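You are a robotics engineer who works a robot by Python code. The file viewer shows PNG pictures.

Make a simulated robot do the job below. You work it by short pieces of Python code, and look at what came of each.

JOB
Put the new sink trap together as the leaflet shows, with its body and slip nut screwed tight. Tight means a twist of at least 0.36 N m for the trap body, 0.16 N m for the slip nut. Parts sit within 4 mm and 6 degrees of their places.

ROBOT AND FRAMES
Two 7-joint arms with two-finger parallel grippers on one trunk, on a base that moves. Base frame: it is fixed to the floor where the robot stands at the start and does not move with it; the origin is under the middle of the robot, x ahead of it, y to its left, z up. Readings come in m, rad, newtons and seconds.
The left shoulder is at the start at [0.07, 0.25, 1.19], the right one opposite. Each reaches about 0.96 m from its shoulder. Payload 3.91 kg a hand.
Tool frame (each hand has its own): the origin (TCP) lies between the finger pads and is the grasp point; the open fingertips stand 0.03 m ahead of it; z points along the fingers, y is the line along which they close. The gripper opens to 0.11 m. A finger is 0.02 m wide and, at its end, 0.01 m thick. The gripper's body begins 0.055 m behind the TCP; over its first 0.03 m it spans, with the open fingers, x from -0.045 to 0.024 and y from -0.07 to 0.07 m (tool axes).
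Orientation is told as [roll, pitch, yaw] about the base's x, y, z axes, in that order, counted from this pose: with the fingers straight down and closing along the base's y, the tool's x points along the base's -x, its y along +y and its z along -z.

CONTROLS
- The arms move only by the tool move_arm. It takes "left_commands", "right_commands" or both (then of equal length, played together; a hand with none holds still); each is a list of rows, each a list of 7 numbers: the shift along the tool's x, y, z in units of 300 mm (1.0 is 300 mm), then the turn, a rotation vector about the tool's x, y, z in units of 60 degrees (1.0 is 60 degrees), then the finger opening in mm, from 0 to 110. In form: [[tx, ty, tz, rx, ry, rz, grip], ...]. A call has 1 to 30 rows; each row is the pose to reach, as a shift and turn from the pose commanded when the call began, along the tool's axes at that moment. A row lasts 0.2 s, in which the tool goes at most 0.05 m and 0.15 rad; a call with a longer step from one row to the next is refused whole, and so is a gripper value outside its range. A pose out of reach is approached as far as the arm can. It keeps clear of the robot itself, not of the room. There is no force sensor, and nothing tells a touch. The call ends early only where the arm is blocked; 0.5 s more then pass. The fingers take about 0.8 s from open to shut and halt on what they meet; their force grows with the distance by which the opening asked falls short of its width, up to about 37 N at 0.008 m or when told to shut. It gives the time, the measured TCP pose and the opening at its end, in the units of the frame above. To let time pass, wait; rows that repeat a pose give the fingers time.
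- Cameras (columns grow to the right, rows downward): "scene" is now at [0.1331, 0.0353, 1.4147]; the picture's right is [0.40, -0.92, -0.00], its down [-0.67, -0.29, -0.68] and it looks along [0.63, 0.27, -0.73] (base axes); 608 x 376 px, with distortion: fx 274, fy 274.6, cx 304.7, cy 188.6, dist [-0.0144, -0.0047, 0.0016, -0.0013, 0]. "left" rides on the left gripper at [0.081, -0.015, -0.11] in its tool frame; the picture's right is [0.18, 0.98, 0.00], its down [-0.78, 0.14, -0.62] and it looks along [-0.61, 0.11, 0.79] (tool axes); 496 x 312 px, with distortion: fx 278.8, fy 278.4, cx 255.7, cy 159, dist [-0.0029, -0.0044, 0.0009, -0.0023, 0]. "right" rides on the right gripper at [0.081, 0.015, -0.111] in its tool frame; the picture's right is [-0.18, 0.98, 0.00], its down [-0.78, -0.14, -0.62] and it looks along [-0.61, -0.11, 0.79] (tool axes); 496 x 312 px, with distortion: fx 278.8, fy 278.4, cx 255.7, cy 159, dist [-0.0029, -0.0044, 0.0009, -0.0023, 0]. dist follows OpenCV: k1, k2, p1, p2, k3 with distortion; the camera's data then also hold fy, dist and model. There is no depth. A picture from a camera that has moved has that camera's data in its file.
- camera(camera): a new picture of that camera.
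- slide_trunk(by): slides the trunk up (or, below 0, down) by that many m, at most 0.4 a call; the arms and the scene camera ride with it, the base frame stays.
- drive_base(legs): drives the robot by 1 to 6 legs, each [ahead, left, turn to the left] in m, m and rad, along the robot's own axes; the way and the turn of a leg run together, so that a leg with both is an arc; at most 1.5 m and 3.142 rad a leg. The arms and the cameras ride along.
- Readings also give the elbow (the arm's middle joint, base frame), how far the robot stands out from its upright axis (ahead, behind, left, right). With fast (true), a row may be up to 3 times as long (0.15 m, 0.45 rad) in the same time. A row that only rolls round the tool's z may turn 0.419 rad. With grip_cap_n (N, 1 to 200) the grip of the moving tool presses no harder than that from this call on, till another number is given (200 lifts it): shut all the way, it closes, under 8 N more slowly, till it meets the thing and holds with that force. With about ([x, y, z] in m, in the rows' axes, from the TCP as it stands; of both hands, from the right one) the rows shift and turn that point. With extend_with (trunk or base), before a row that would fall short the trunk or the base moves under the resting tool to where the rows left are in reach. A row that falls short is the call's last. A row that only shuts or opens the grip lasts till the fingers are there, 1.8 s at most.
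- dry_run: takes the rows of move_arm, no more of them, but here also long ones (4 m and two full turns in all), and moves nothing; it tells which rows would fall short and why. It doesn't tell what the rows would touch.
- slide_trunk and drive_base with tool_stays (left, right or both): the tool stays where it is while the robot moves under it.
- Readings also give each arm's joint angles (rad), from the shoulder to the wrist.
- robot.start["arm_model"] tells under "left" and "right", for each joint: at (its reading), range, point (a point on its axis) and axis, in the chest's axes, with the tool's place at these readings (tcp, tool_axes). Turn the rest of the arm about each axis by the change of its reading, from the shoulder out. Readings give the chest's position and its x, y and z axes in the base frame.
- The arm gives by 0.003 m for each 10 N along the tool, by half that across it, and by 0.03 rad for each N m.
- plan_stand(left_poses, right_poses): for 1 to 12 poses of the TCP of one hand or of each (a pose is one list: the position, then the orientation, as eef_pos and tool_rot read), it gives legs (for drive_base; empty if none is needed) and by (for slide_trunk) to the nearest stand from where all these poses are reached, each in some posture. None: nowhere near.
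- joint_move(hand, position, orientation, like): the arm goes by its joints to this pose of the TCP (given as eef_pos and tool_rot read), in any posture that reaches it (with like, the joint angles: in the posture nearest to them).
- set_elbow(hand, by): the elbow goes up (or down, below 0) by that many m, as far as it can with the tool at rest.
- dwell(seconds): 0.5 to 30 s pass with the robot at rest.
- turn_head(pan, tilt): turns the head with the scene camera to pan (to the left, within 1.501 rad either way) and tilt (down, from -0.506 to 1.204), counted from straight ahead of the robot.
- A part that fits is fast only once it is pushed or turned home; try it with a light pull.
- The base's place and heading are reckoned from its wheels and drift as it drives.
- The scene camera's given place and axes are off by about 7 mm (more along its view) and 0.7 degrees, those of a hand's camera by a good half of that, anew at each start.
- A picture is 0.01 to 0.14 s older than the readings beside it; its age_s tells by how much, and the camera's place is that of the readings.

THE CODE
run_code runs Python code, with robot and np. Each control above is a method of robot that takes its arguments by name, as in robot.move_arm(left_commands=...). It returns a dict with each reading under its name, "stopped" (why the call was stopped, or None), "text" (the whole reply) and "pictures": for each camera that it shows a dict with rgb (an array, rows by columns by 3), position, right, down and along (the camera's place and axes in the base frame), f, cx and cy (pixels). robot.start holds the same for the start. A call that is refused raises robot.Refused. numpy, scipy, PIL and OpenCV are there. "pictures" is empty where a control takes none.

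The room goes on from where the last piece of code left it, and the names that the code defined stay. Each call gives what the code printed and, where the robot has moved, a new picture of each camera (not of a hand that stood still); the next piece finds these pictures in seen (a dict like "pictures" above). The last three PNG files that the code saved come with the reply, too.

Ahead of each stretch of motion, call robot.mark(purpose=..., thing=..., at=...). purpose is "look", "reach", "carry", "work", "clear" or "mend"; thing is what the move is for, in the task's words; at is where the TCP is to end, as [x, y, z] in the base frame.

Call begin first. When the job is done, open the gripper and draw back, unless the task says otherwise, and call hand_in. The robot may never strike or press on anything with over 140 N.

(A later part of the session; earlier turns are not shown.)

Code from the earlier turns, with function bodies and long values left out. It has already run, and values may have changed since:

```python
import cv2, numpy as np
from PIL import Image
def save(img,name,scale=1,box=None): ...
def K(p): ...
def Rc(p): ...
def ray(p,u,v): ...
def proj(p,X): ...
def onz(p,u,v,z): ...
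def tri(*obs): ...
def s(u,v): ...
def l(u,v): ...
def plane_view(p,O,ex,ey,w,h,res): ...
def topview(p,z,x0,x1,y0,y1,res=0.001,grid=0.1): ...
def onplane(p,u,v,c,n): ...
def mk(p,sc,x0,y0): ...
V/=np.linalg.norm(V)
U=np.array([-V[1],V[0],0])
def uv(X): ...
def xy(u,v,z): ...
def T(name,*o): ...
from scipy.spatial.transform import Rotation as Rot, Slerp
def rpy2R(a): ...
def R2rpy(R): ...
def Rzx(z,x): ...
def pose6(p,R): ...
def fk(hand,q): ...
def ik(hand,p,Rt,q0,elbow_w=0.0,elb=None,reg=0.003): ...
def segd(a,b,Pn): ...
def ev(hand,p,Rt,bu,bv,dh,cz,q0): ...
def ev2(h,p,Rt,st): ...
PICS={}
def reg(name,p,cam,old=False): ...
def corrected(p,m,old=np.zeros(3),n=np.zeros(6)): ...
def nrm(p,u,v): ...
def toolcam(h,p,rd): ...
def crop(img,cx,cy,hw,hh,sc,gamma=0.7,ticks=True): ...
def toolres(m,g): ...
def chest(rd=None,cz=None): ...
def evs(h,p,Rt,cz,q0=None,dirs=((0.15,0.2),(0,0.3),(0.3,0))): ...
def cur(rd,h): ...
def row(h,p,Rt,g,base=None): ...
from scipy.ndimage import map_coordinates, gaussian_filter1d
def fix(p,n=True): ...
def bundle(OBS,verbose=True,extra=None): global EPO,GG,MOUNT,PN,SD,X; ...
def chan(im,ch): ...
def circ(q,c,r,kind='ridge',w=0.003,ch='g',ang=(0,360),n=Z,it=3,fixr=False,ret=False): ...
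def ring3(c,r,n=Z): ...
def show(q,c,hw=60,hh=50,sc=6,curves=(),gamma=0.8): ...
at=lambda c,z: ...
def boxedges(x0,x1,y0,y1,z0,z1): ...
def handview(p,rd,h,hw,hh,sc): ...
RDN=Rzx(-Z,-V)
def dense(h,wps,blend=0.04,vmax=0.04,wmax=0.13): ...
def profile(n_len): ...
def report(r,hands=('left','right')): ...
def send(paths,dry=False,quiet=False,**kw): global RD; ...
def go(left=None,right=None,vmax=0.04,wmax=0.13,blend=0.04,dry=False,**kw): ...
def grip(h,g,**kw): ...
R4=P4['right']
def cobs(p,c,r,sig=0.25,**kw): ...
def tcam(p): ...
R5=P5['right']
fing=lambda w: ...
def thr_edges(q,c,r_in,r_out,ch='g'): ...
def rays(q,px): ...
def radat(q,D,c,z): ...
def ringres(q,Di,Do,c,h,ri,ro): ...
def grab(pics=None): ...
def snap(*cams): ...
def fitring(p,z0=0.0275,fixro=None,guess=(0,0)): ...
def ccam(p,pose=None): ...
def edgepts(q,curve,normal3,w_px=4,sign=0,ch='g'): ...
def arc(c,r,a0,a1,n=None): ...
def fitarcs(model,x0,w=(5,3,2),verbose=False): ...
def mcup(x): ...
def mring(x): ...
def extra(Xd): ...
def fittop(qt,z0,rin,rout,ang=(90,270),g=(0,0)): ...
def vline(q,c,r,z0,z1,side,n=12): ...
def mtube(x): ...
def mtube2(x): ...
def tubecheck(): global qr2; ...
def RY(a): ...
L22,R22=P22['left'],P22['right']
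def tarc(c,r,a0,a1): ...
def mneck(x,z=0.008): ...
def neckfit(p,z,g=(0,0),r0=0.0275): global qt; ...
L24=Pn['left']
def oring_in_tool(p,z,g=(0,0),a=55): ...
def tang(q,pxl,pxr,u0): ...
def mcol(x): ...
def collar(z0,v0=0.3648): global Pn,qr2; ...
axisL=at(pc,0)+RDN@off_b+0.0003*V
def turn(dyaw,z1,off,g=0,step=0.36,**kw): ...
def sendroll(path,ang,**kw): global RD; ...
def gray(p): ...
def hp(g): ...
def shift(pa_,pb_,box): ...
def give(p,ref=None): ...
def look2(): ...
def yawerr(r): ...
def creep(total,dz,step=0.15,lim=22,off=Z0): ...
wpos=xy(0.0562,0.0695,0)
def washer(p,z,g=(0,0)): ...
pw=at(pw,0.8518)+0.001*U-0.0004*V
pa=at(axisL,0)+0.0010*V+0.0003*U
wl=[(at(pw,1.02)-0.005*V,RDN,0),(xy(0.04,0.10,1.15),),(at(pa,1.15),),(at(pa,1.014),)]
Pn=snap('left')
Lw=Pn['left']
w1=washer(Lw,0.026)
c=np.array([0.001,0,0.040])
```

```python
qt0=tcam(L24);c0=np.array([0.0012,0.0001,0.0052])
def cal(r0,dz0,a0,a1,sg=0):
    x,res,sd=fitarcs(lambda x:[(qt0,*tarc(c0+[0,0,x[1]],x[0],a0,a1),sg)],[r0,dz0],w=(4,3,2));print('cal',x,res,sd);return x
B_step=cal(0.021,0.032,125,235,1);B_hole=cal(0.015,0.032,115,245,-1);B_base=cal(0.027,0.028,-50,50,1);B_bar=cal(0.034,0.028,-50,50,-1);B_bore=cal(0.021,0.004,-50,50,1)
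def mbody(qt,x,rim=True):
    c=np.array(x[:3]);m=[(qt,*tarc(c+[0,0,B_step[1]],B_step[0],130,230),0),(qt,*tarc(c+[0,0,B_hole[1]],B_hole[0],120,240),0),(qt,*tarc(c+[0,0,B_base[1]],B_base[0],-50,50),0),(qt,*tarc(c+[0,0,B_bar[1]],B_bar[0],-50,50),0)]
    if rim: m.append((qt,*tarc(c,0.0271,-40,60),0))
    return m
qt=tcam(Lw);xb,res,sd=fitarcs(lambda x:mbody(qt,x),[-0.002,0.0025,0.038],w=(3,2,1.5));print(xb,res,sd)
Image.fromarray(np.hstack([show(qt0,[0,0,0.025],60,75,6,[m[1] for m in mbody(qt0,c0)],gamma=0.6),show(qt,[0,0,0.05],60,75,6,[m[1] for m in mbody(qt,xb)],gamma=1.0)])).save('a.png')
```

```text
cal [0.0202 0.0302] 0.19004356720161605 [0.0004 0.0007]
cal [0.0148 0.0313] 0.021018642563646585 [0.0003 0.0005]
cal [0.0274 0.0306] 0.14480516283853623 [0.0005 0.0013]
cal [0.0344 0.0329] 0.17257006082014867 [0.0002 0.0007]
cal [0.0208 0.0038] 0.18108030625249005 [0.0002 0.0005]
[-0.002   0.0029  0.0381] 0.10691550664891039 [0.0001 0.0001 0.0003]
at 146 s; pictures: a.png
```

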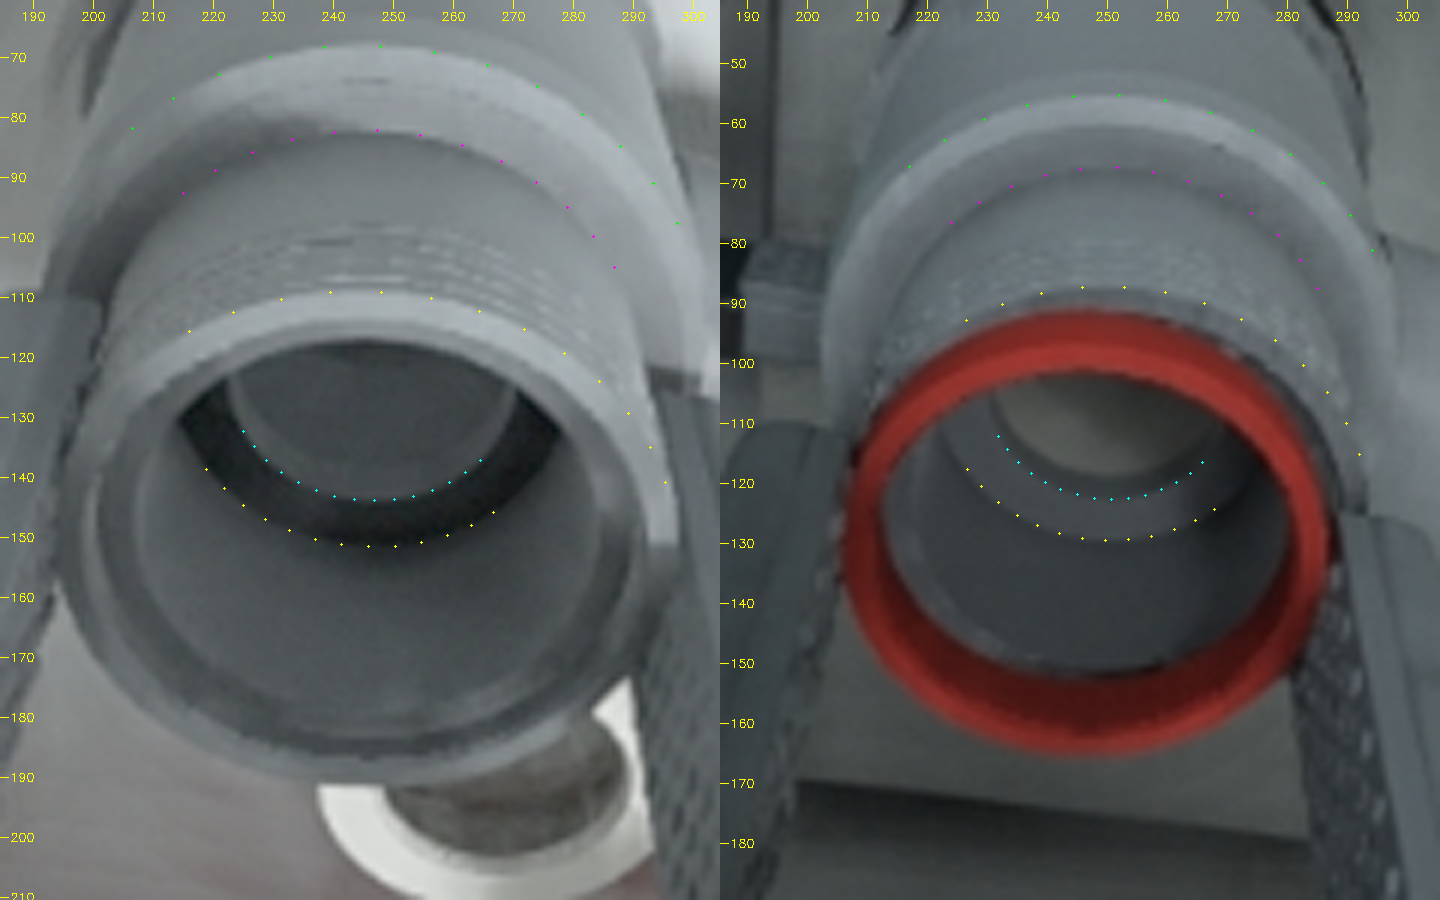

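```python
def bodyoff(zg,g=(0,0),rim=True):
    global Lw
    Lw=snap('left')['left'];qt=tcam(Lw);x=np.array([g[0],g[1],zg])
    for w in ((5,3),(2,1.5)): x,res,sd=fitarcs(lambda x:mbody(qt,x,rim),x,w=w)
    print('body in tool mm',np.round(x*1e3,2),round(res,2));return x
pa=pa+0.001*V+0.001*U
r=send({'left':[(at(pa,1.0135),RDN,0)]})
xb=bodyoff(0.039,(0,0.001));print(washer(Lw,0.026))
```

```text
left uvz [0.07   0.3661 1.0099] err mm [-1.8 -2.7 -3.6] rot mrad [ 4. -0.  0.] grip 0.046 q [ 1.61  0.08 -1.95  1.22  1.74 -1.23  1.09]
   elbow [0.3736 0.1841 1.3253] forearm-leaflet 0.179 chest z 1.3169
body in tool mm [ 0.14  1.27 38.13] 0.12
[0.0014 0.0002 0.0258]
at 146 s; pictures: scene
```

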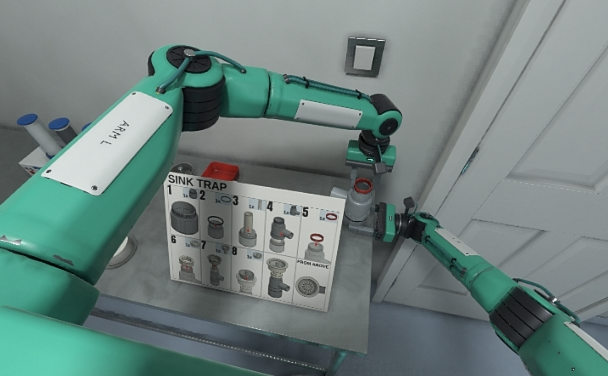

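```python
pa=pa+0.001*V+0.0009*U
r=send({'left':[(at(pa,1.011),RDN,0)]})
xb=bodyoff(0.0356,(0.001,0.0003))
```

```text
left uvz [0.0706 0.3692 1.0105] err mm [-2.1 -0.6 -0.5] rot mrad [ 4. -0.  0.] grip 0.046 q [ 1.6   0.08 -1.95  1.22  1.74 -1.23  1.09]
   elbow [0.3732 0.1826 1.3251] forearm-leaflet 0.18 chest z 1.3169
body in tool mm [ 1.79  0.86 36.45] 0.1
at 147 s; pictures: scene
```

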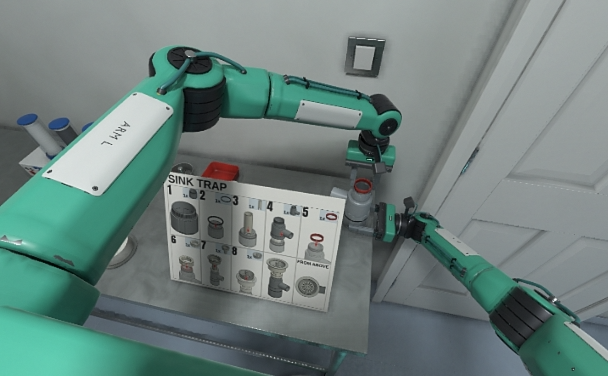

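```python
pa=pa-0.0006*V+0.0004*U
robot.mark(purpose="work",thing="press the red washer home",at=list(at(pa,1.004)))
r=go(left=[(at(pa,1.009),RDN),(at(pa,1.0018),RDN)],vmax=0.003,blend=0.001)
xb=bodyoff(0.030,(0.0013,0.0003),rim=False);w1=washer(Lw,0.026);print(w1)
Image.fromarray(show(tcam(Lw),[0,0,0.030],60,55,11,[ring3(xb,0.0271),ring3(w1,0.0238)],gamma=0.7)).save('a.png')
```

```text
left uvz [0.073  0.3684 1.0066] err mm [-0.1 -0.8  4.8] rot mrad [ 2. -0.  0.] grip 0.046 q [ 1.6   0.08 -1.95  1.21  1.73 -1.23  1.08]
   elbow [0.3741 0.1798 1.3196] forearm-leaflet 0.176 chest z 1.3166
body in tool mm [ 1.84 -0.44 33.13] 0.1
[ 0.0036 -0.0001  0.0223]
at 148 s; pictures: scene, right, left, a.png
```

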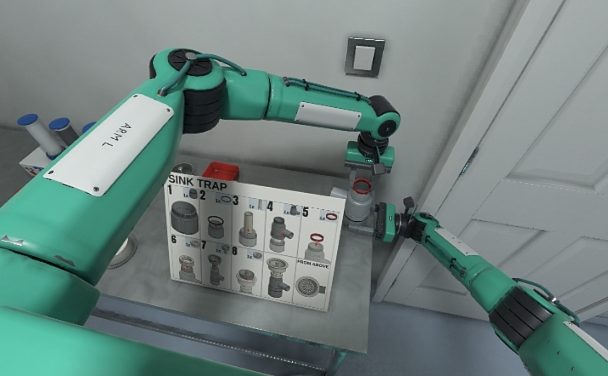

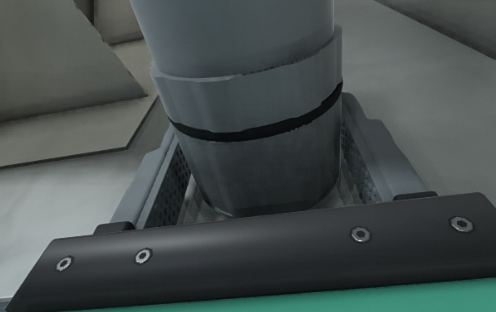

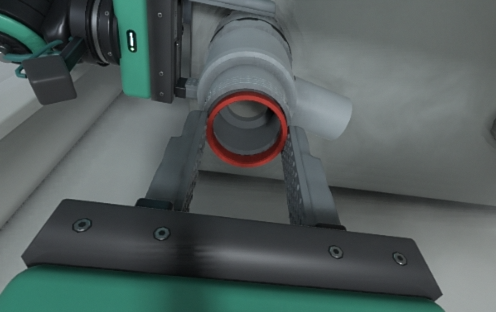

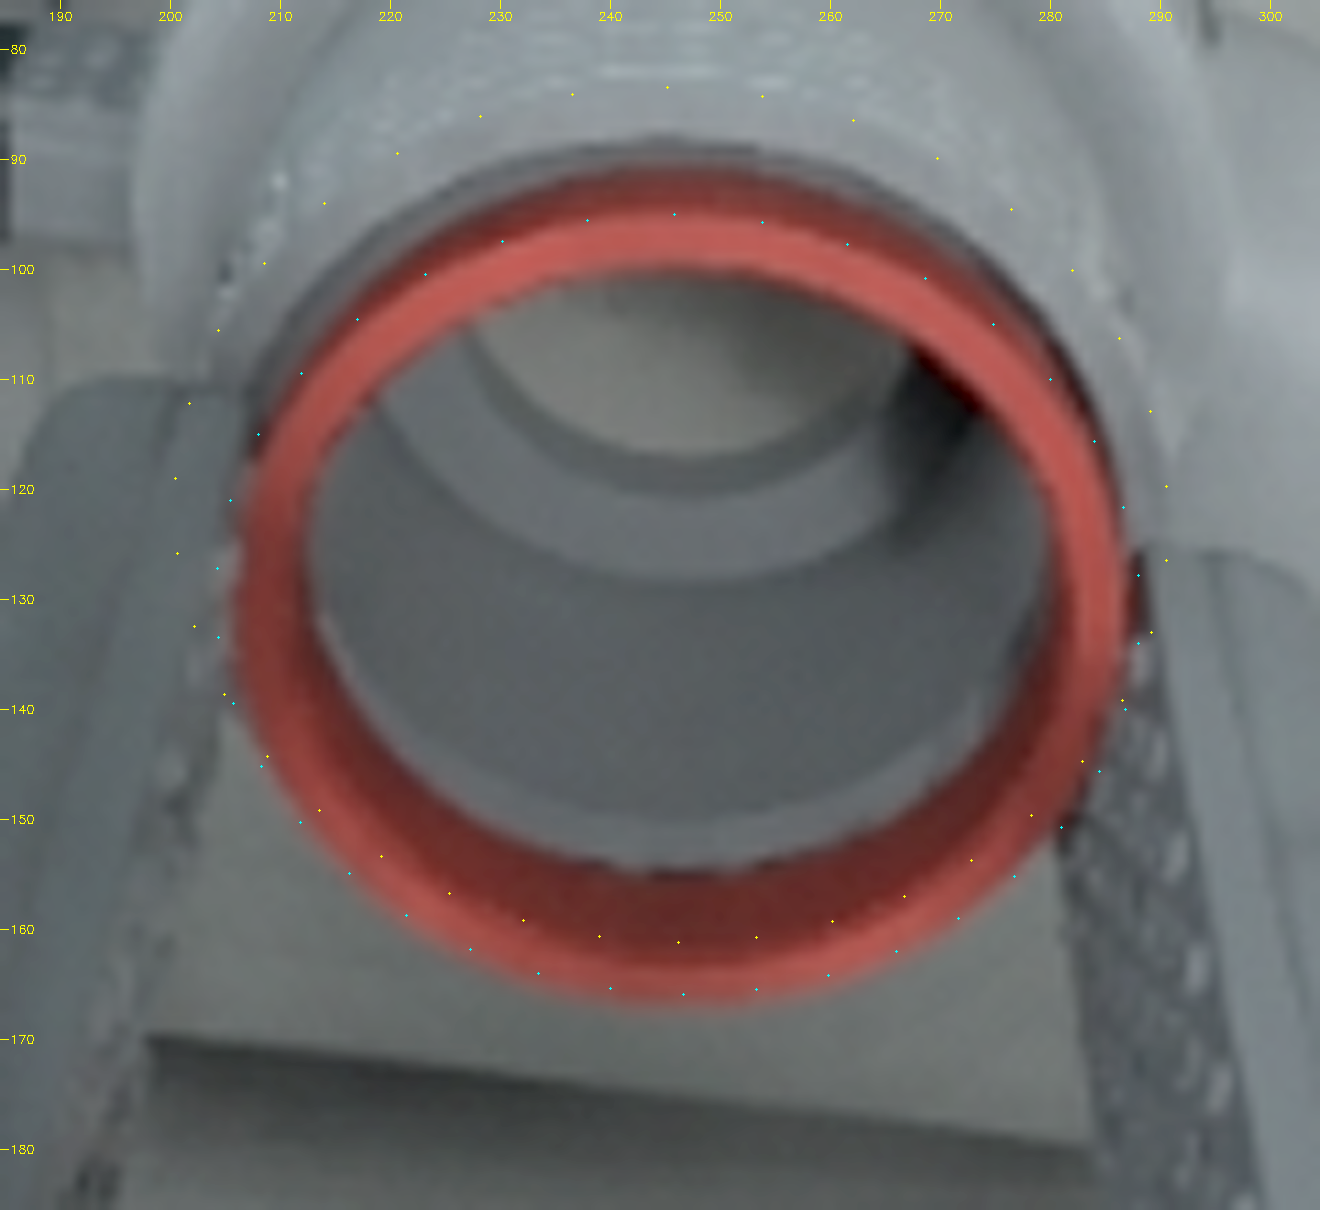

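```python
robot.mark(purpose="mend",thing="red washer caught on the rim",at=list(at(pa,1.004)))
pa=pa-0.0013*V-0.0006*U
r=send({'left':[(at(pa,1.0052),RDN,0),(at(pa,1.0045),RDN,0),(at(pa,1.0025),RDN,0)]})
xb=bodyoff(0.031,(0.001,0.0),rim=False)
def washer5(p,x0):
    qt=tcam(p)
    def m(x):
        Rm=Rot.from_rotvec([x[3]*30,x[4]*30,0]).as_matrix();c=np.array(x[:3]);out=[]
        for r_,dz,a0,a1,sg in ((0.0238,0,110,250,-1),(0.0238,0,-70,70,-1),(0.0206,0,-70,70,1),(0.0206,0.008,125,235,1)):
            pts,D=tarc([0,0,dz],r_,a0,a1);out.append((qt,pts@Rm.T+c,D@Rm.T,sg,'r'))
        return out
    x,res,sd=fitarcs(m,x0,w=(3,2,1.5));print('washer mm',np.round(x[:3]*1e3,2),'tilt deg',np.round(np.degrees(x[3:]*30),1),round(res,2));return x,m(x)
xw,mw=washer5(Lw,[0.0013,0,0.026,0,0])
Image.fromarray(show(tcam(Lw),[0,0,0.030],60,55,11,[ring3(xb,0.0271)]+[m[1] for m in mw],gamma=0.7)).save('a.png')
```

```text
left uvz [0.0729 0.3684 1.0066] err mm [0.4 0.5 4.1] rot mrad [ 2. -0.  0.] grip 0.046 q [ 1.6   0.08 -1.95  1.21  1.73 -1.23  1.08]
   elbow [0.3741 0.1798 1.3196] forearm-leaflet 0.176 chest z 1.3165
body in tool mm [ 1.79 -0.44 33.19] 0.1
washer mm [ 1.99  0.07 25.03] tilt deg [-0.4 -3.6] 0.27
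at 149 s; pictures: scene, right, a.png
```

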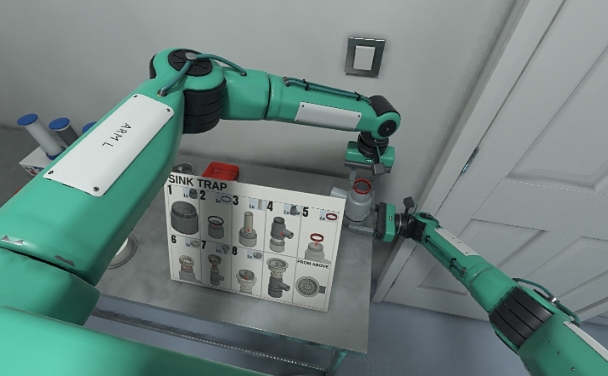

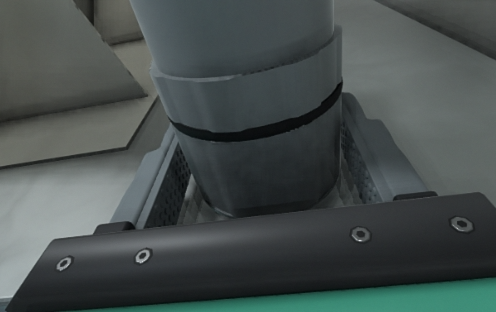

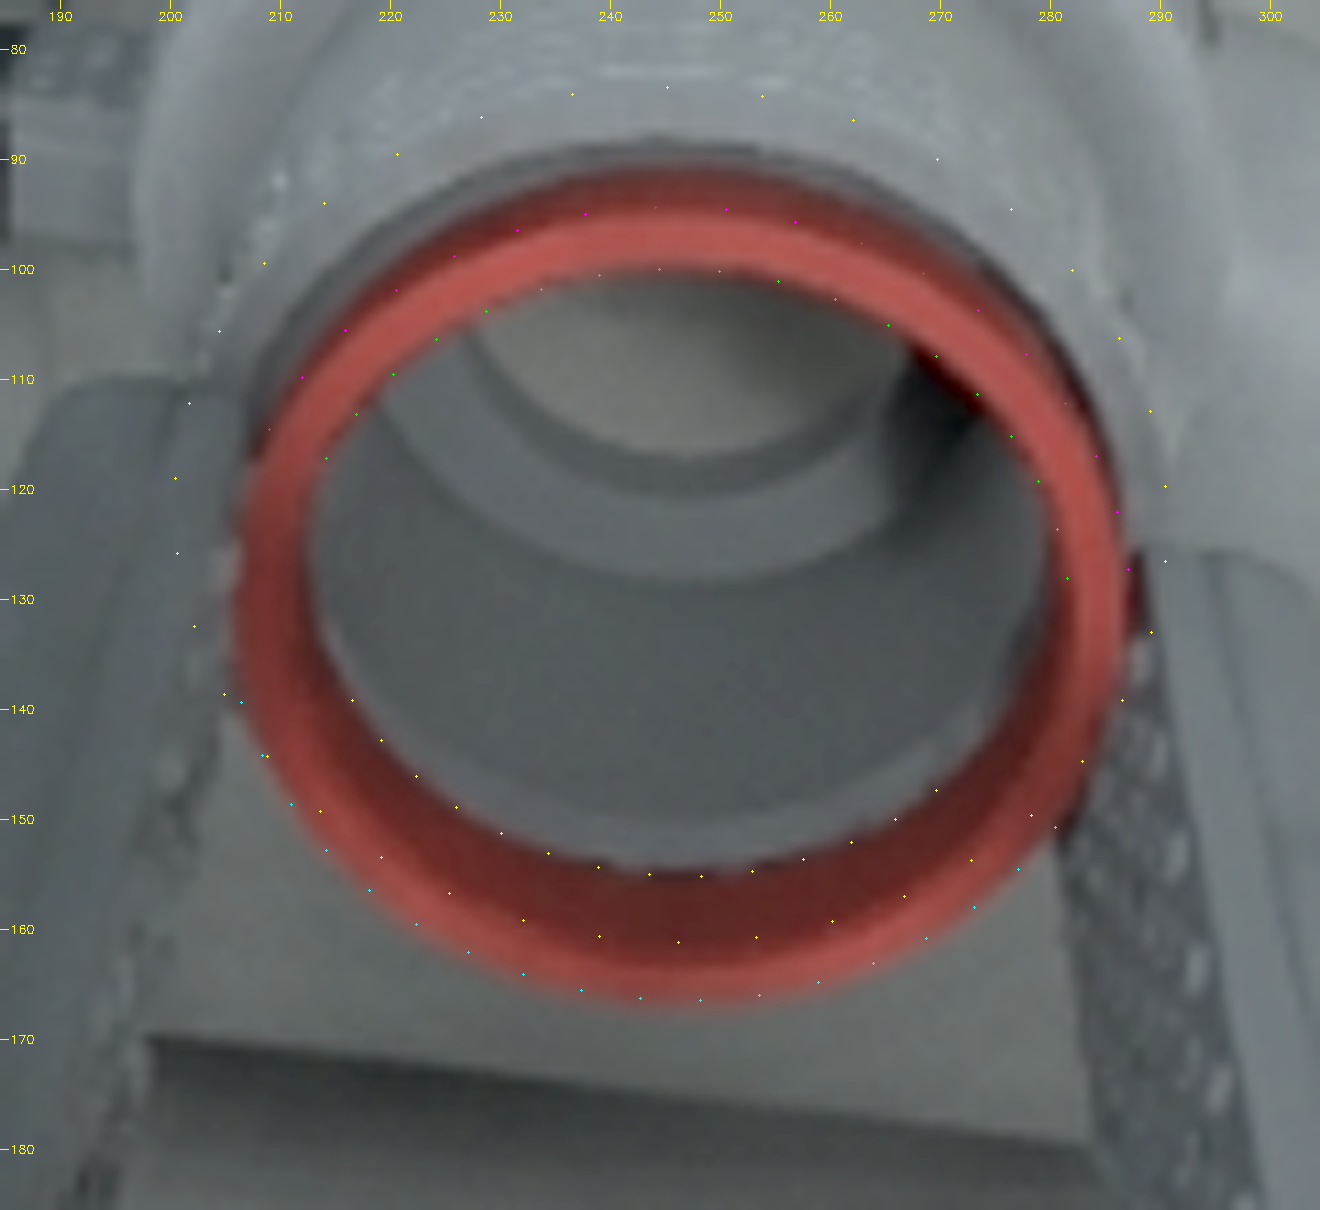

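```python
r=send({'left':[(at(pa,1.0075),RDN,0),(at(pa,1.0085),RDN,0)]})
xb=bodyoff(0.035,(0.001,0.0),rim=False);xw,mw=washer5(Lw,xw)
Image.fromarray(show(tcam(Lw),[0,0,0.030],60,55,11,[ring3(xb,0.0271)]+[m[1] for m in mw],gamma=0.7)).save('a.png')
```

```text
left uvz [0.0728 0.3694 1.0078] err mm [ 0.3  1.5 -0.7] rot mrad [ 4. -0.  0.] grip 0.046 q [ 1.6   0.09 -1.95  1.22  1.73 -1.23  1.09]
   elbow [0.374  0.1815 1.3241] forearm-leaflet 0.178 chest z 1.3154
body in tool mm [ 1.82 -1.07 35.28] 0.1
washer mm [ 2.08  0.06 24.93] tilt deg [-0.5 -3.8] 0.11
at 150 s; pictures: scene, right, a.png
```

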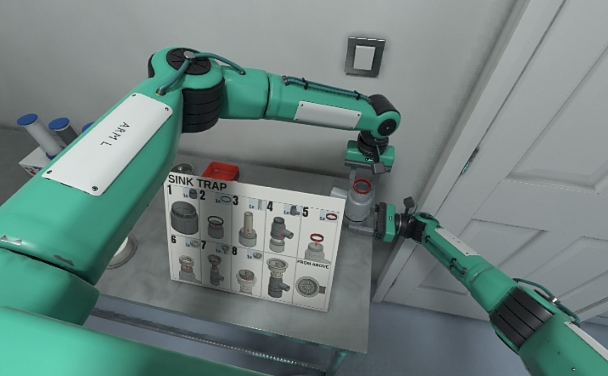

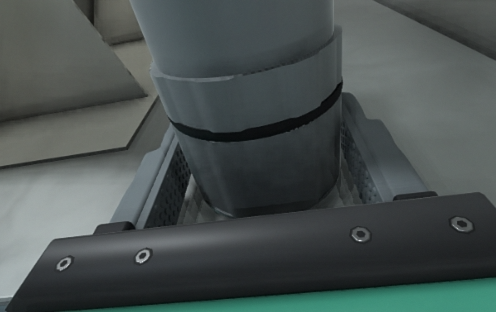

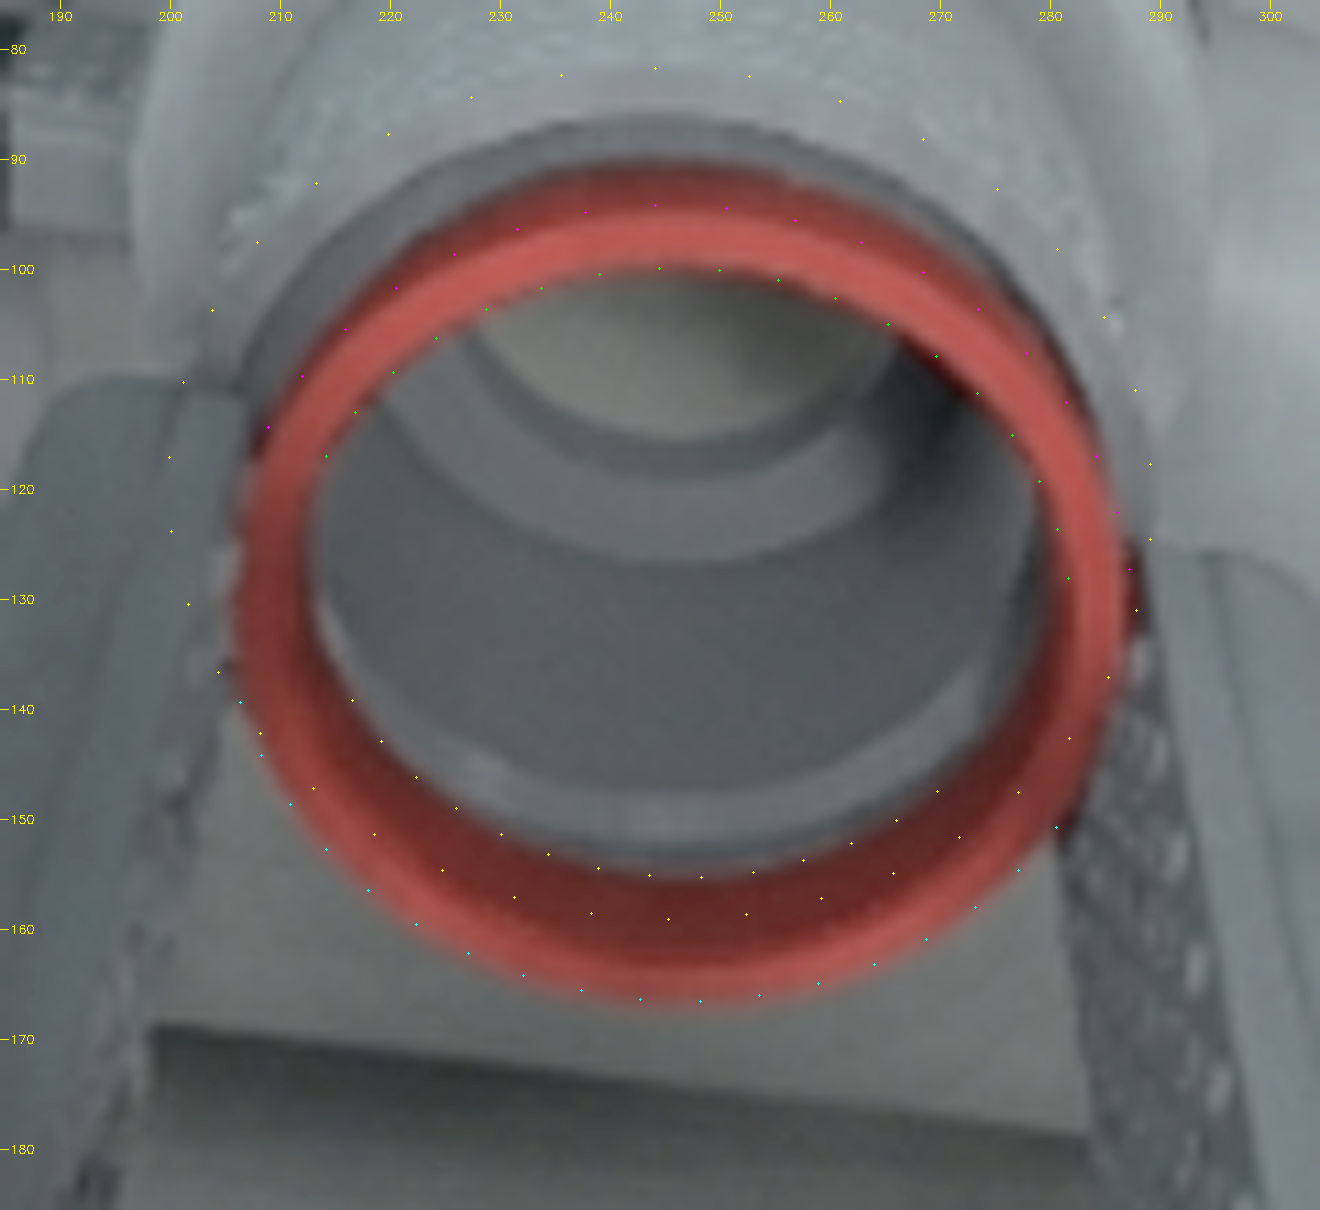

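```python
pa=pa-0.0012*U-0.0004*V
r=send({'left':[(at(pa,1.0083),RDN,0),(at(pa,1.0078),RDN,0)]})
xb=bodyoff(0.0345,(0.0015,0.0),rim=False)
if abs(xb[1]-0.0001)<0.00045 and abs(xb[0]-0.00155)<0.0005:
    r=go(left=[(at(pa,1.0035),RDN)],vmax=0.002)
    xb=bodyoff(0.031,(0.0015,0.0),rim=False)
xw,mw=washer5(Lw,xw)
Image.fromarray(show(tcam(Lw),[0,0,0.030],60,55,11,[ring3(xb,0.0271)]+[m[1] for m in mw],gamma=0.7)).save('a.png')
```

```text
left uvz [0.0715 0.3676 1.0062] err mm [ 0.2  0.1 -1.6] rot mrad [ 4. -0.  0.] grip 0.046 q [ 1.6   0.08 -1.95  1.22  1.73 -1.23  1.09]
   elbow [0.3741 0.1814 1.3203] forearm-leaflet 0.176 chest z 1.3154
body in tool mm [ 0.97  0.03 34.21] 0.1
washer mm [ 2.17  0.05 24.81] tilt deg [-0.3 -3.6] 0.22
at 150 s; pictures: scene, right, a.png
```

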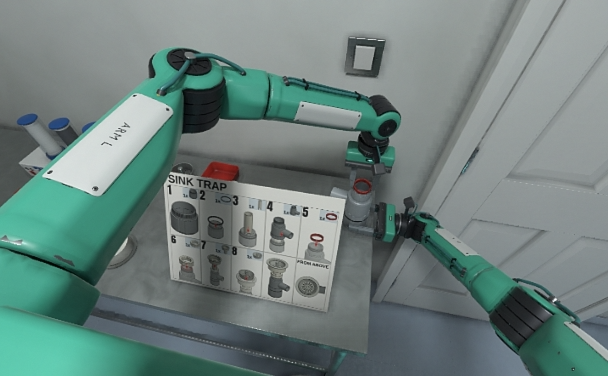

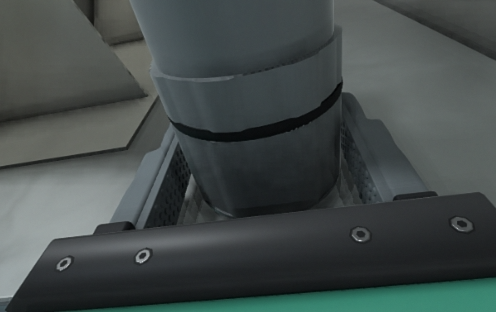

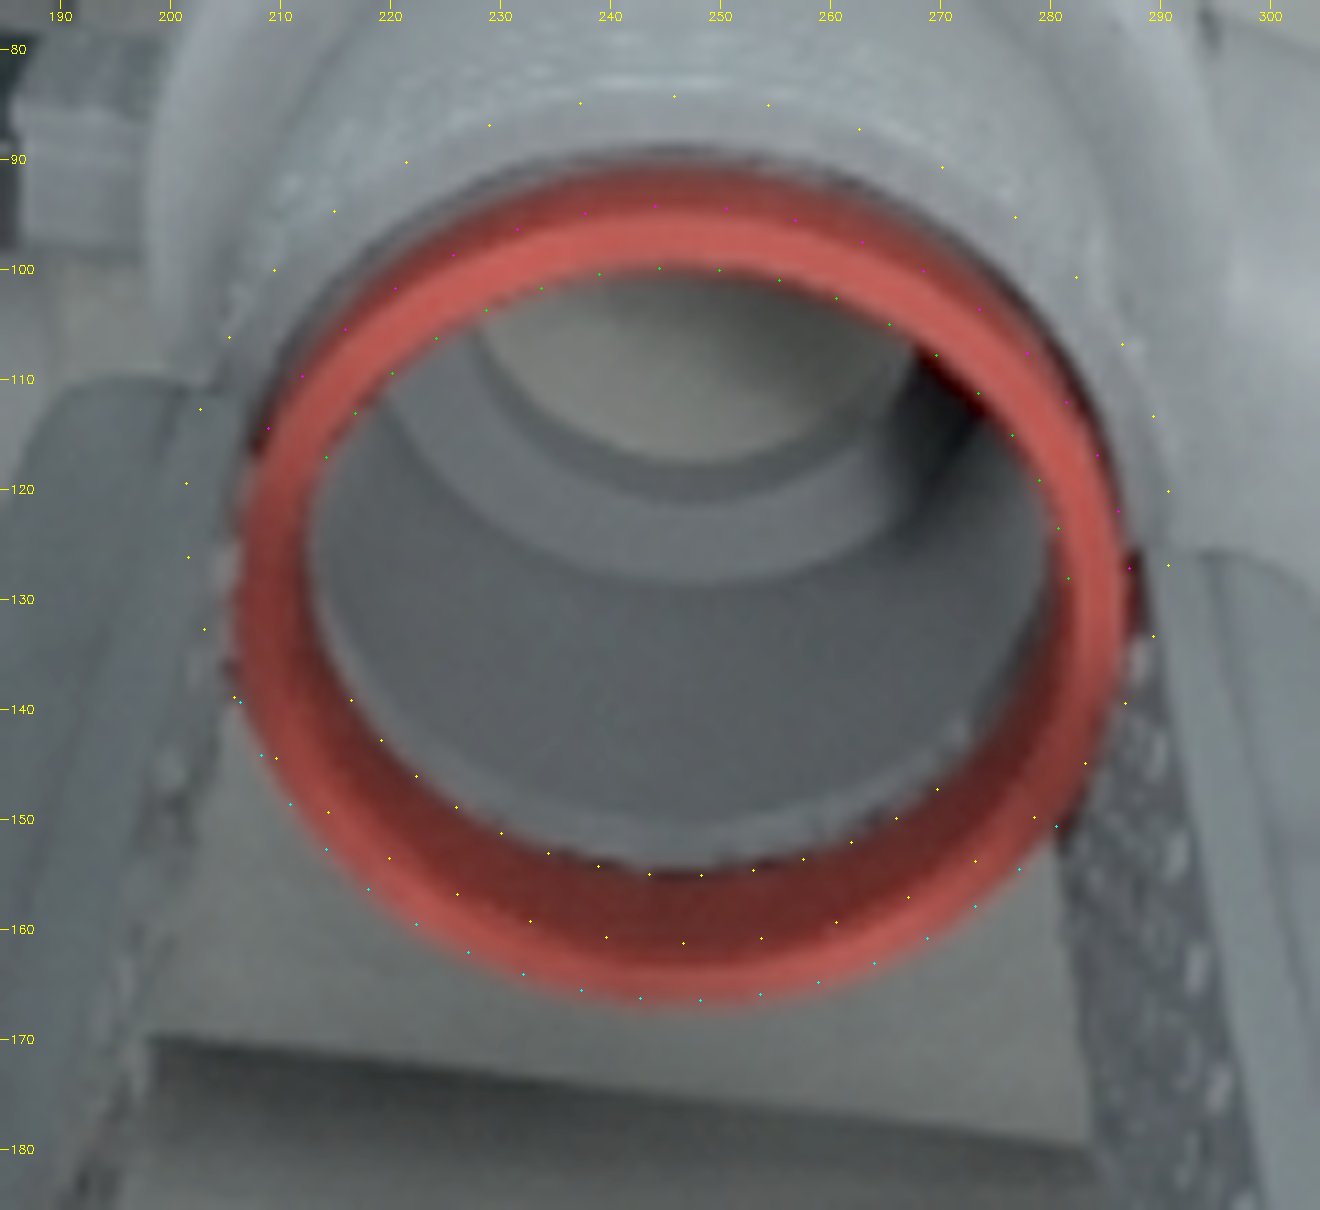

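```python
r=go(left=[(at(pa,1.0025)+0.0001*V,RDN)],vmax=0.002)
xb=bodyoff(0.031,(0.001,0.0),rim=False)
xw,mw=washer5(Lw,xw)
Image.fromarray(show(tcam(Lw),[0,0,0.030],60,55,11,[ring3(xb,0.0271)]+[m[1] for m in mw],gamma=0.7)).save('a.png')
```

```text
left uvz [0.0704 0.3681 1.007 ] err mm [-0.9  0.5  4.5] rot mrad [ 2.  0. -2.] grip 0.046 q [ 1.6   0.08 -1.95  1.21  1.73 -1.23  1.09]
   elbow [0.374  0.1824 1.3189] forearm-leaflet 0.176 chest z 1.3155
body in tool mm [ 1.13  0.97 33.18] 0.11
washer mm [ 2.01  0.06 25.  ] tilt deg [-0.5 -3.7] 0.27
at 152 s; pictures: scene, right, a.png
```

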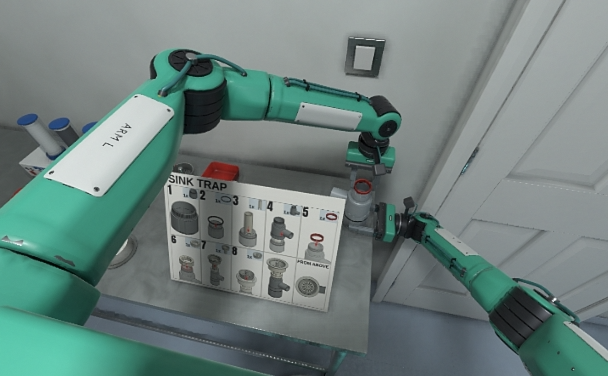

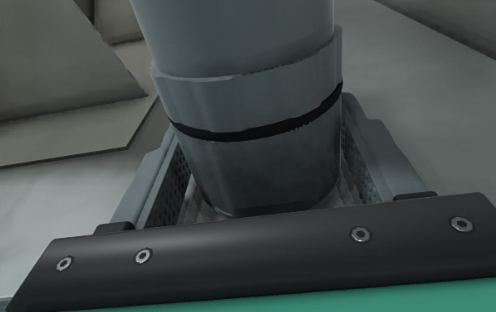

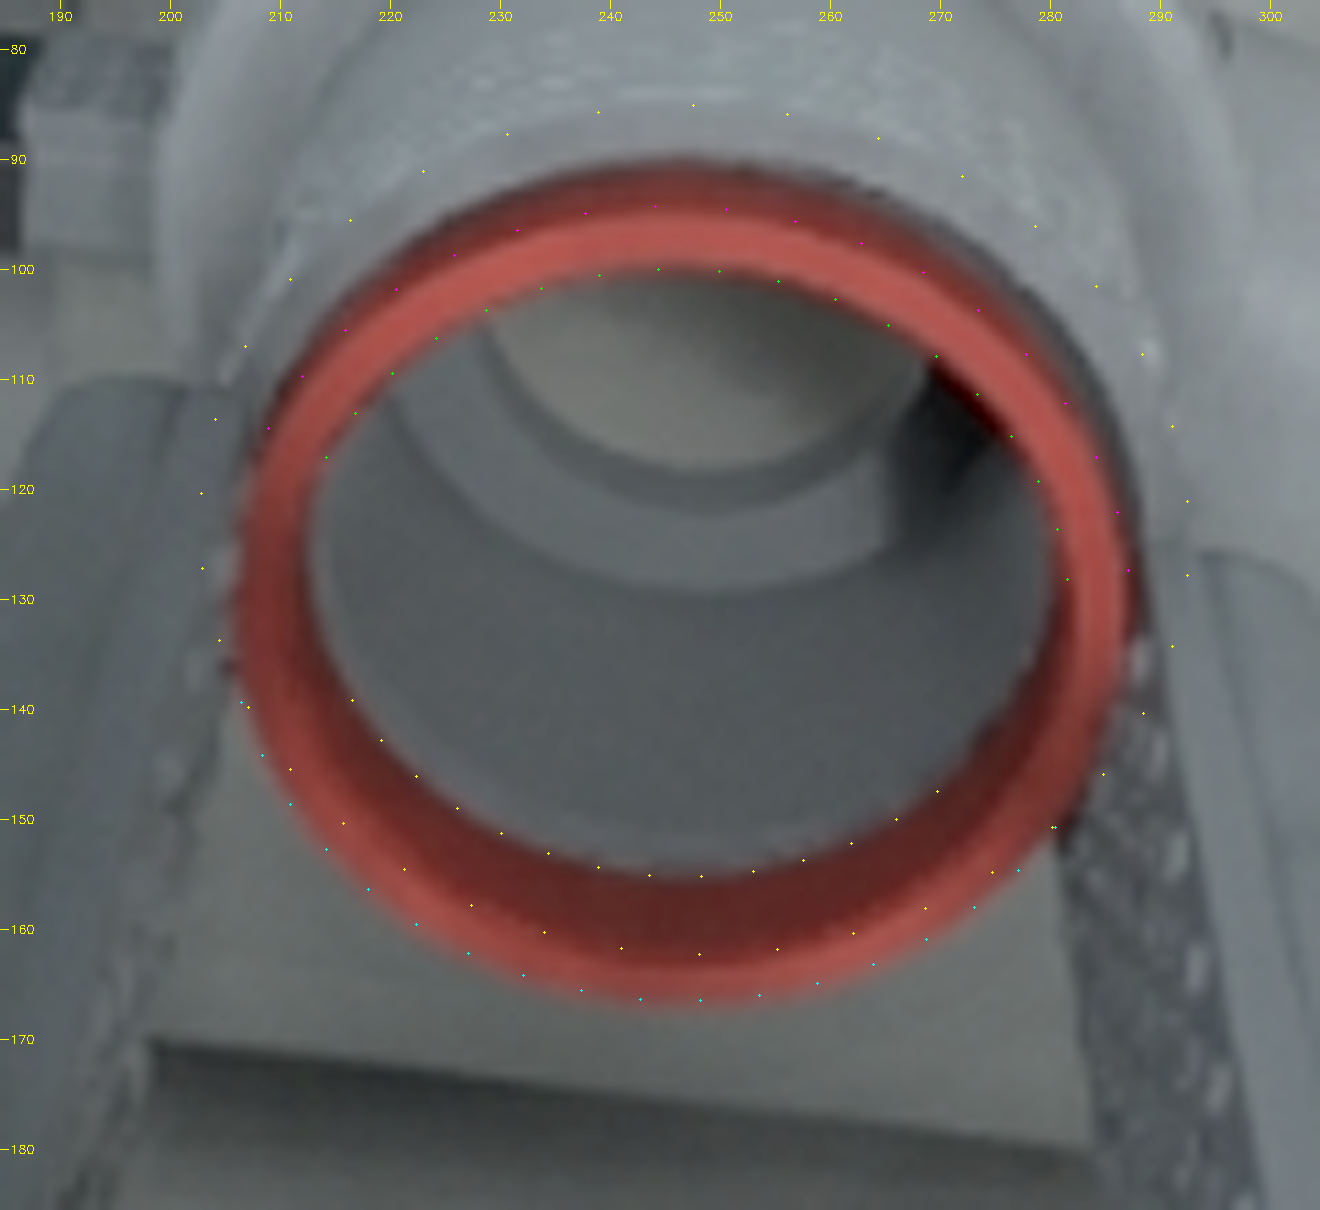

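```python
ids=[k for k in PICS if k[0]=='l'];print(ids[-12:])
Lfree=PICS[ids[-4]]
def prof(q,c,angs,z,r0,r1,ch=None):
    t=np.linspace(r0,r1,121);out=[]
    for a in np.radians(angs):
        px=proj(q,np.array([c[0],c[1],z])+t[:,None]*[np.cos(a),np.sin(a),0]);out.append([map_coordinates(q['rgb'][...,k].astype(float),[px[:,1],px[:,0]],order=3) for k in range(3)])
    return t,np.mean(out,0)
def unwrap(q,c,z,r0,r1):
    a=np.radians(np.linspace(-180,180,720));t=np.linspace(r0,r1,int((r1-r0)*20000)+1)
    Xs=np.array([c[0],c[1],z])+t[:,None,None]*np.c_[np.cos(a),np.sin(a),0*a][None];px=proj(q,Xs.reshape(-1,3)).reshape(len(t),len(a),2).astype(np.float32)
    im=cv2.remap(q['rgb'],px[...,0],px[...,1],cv2.INTER_CUBIC);im=cv2.resize(im,None,fx=2,fy=1);im=np.clip((im/max(im.max(),1))**0.8*255,0,255).astype(np.uint8)
    for r_ in np.arange(np.ceil(r0*1000),r1*1000,1):
        y=int((r_/1000-r0)*20000);cv2.line(im,(0,y),(10,y),(255,255,0),1);cv2.putText(im,str(int(r_)),(12,y+4),0,0.4,(255,255,0),1)
        for x_ in range(120,1440,120): cv2.circle(im,(x_,y),1,(255,255,0),-1)
    return im
Image.fromarray(np.vstack([unwrap(tcam(L24),c0,0.0052,0.014,0.030),unwrap(tcam(L22),[-0.0006,0.0003],0.0615,0.014,0.030),unwrap(tcam(R5),[0.0002,-0.0004],0.0245,0.013,0.029),unwrap(tcam(R4),circ(tcam(R4),[0,0,0.09],0.0222,'ridge',ch='r',w=0.004)[0],0.09,0.013,0.029)])).save('a.png')
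```

```text
['l49', 'l50', 'l51', 'l52', 'l53', 'l54', 'l55', 'l56', 'l57', 'l58', 'l59', 'l60']
at 152 s; pictures: a.png
```

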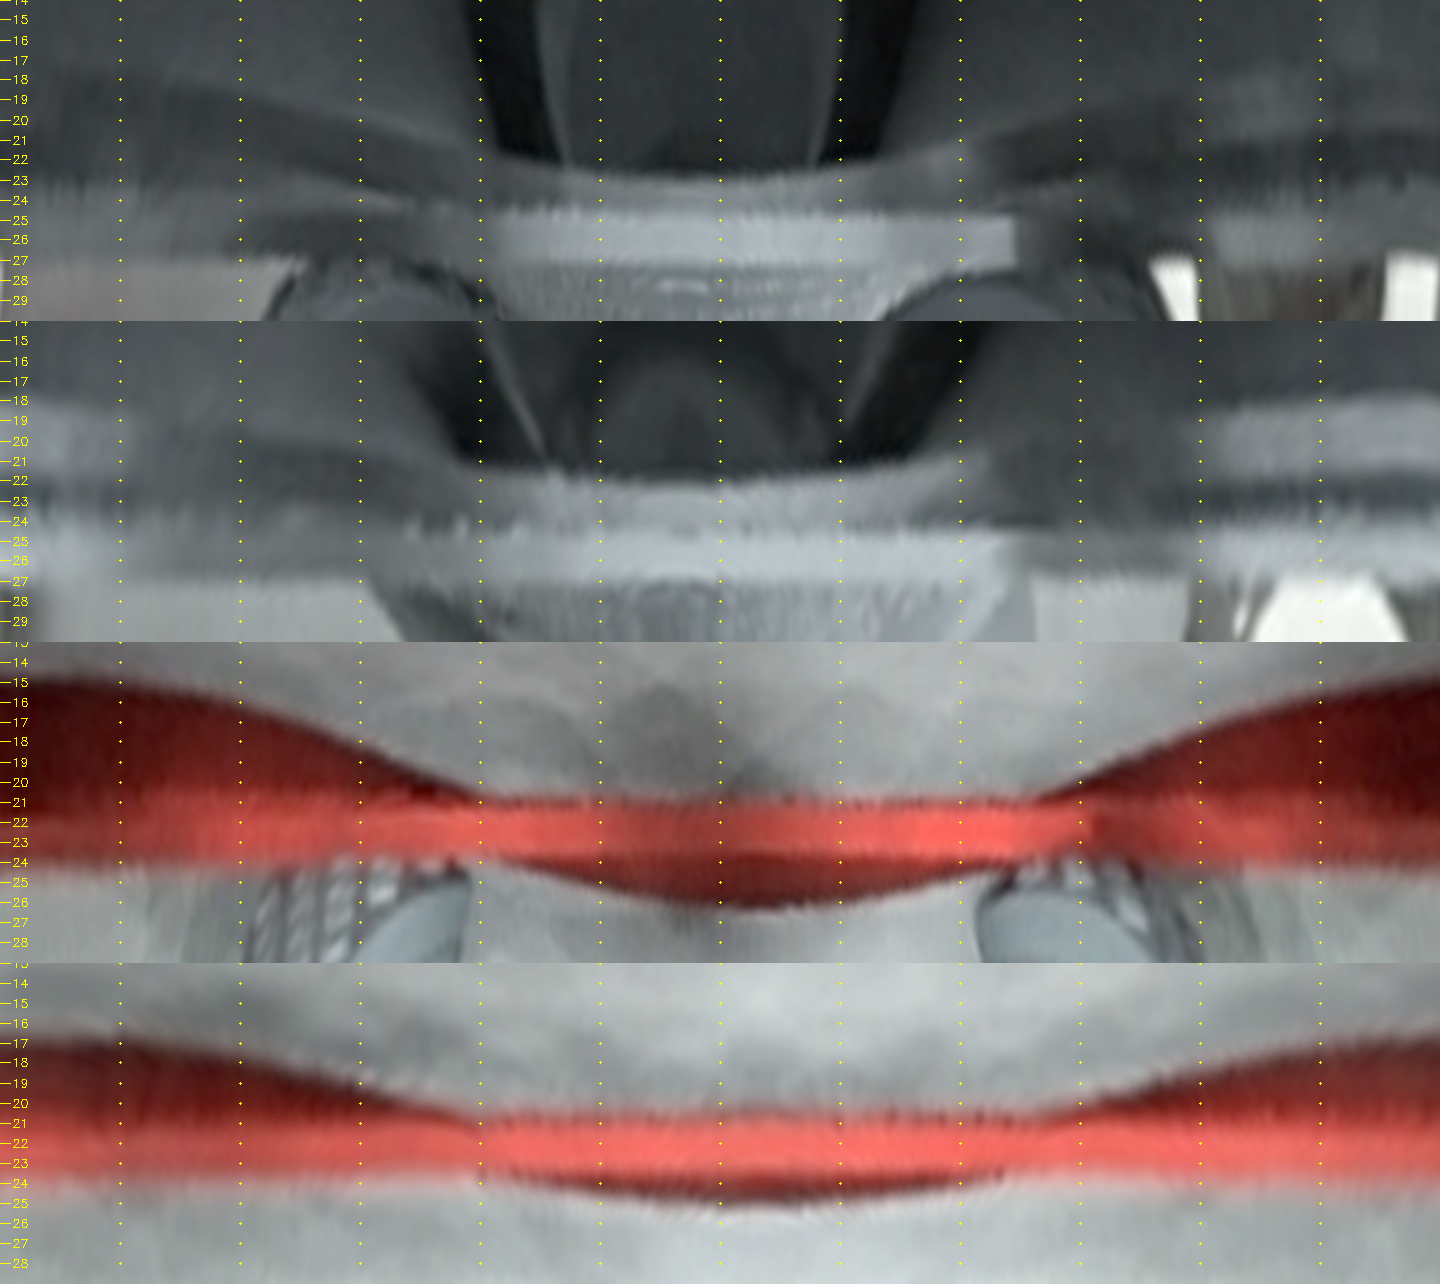

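```python
p1=pa-0.003*V+0.0005*U
r=send({'left':[(at(pa,1.0063),RDN,0),(at((pa+p1)/2,1.0065),RDN,0),(at(p1,1.0065),RDN,0),(at(p1,1.0062),RDN,0),(at(p1,1.004),RDN,0),(at(p1,1.002),RDN,0)]})
xb=bodyoff(0.032,(0.001,0.0),rim=False)
xw,mw=washer5(Lw,xw)
Image.fromarray(show(tcam(Lw),[0,0,0.030],60,55,11,[ring3(xb,0.0271)]+[m[1] for m in mw],gamma=0.7)).save('a.png')
```

```text
left uvz [0.0695 0.3667 1.005 ] err mm [-2.3  2.2  3. ] rot mrad [-4.  1.  2.] grip 0.046 q [ 1.6   0.08 -1.96  1.22  1.73 -1.22  1.09]
   elbow [0.3708 0.1822 1.323 ] forearm-leaflet 0.175 chest z 1.32
body in tool mm [ 0.27  0.43 32.91] 0.11
washer mm [ 1.86  0.09 25.13] tilt deg [-0.4 -3.2] 0.21
at 153 s; pictures: scene, right, a.png
```

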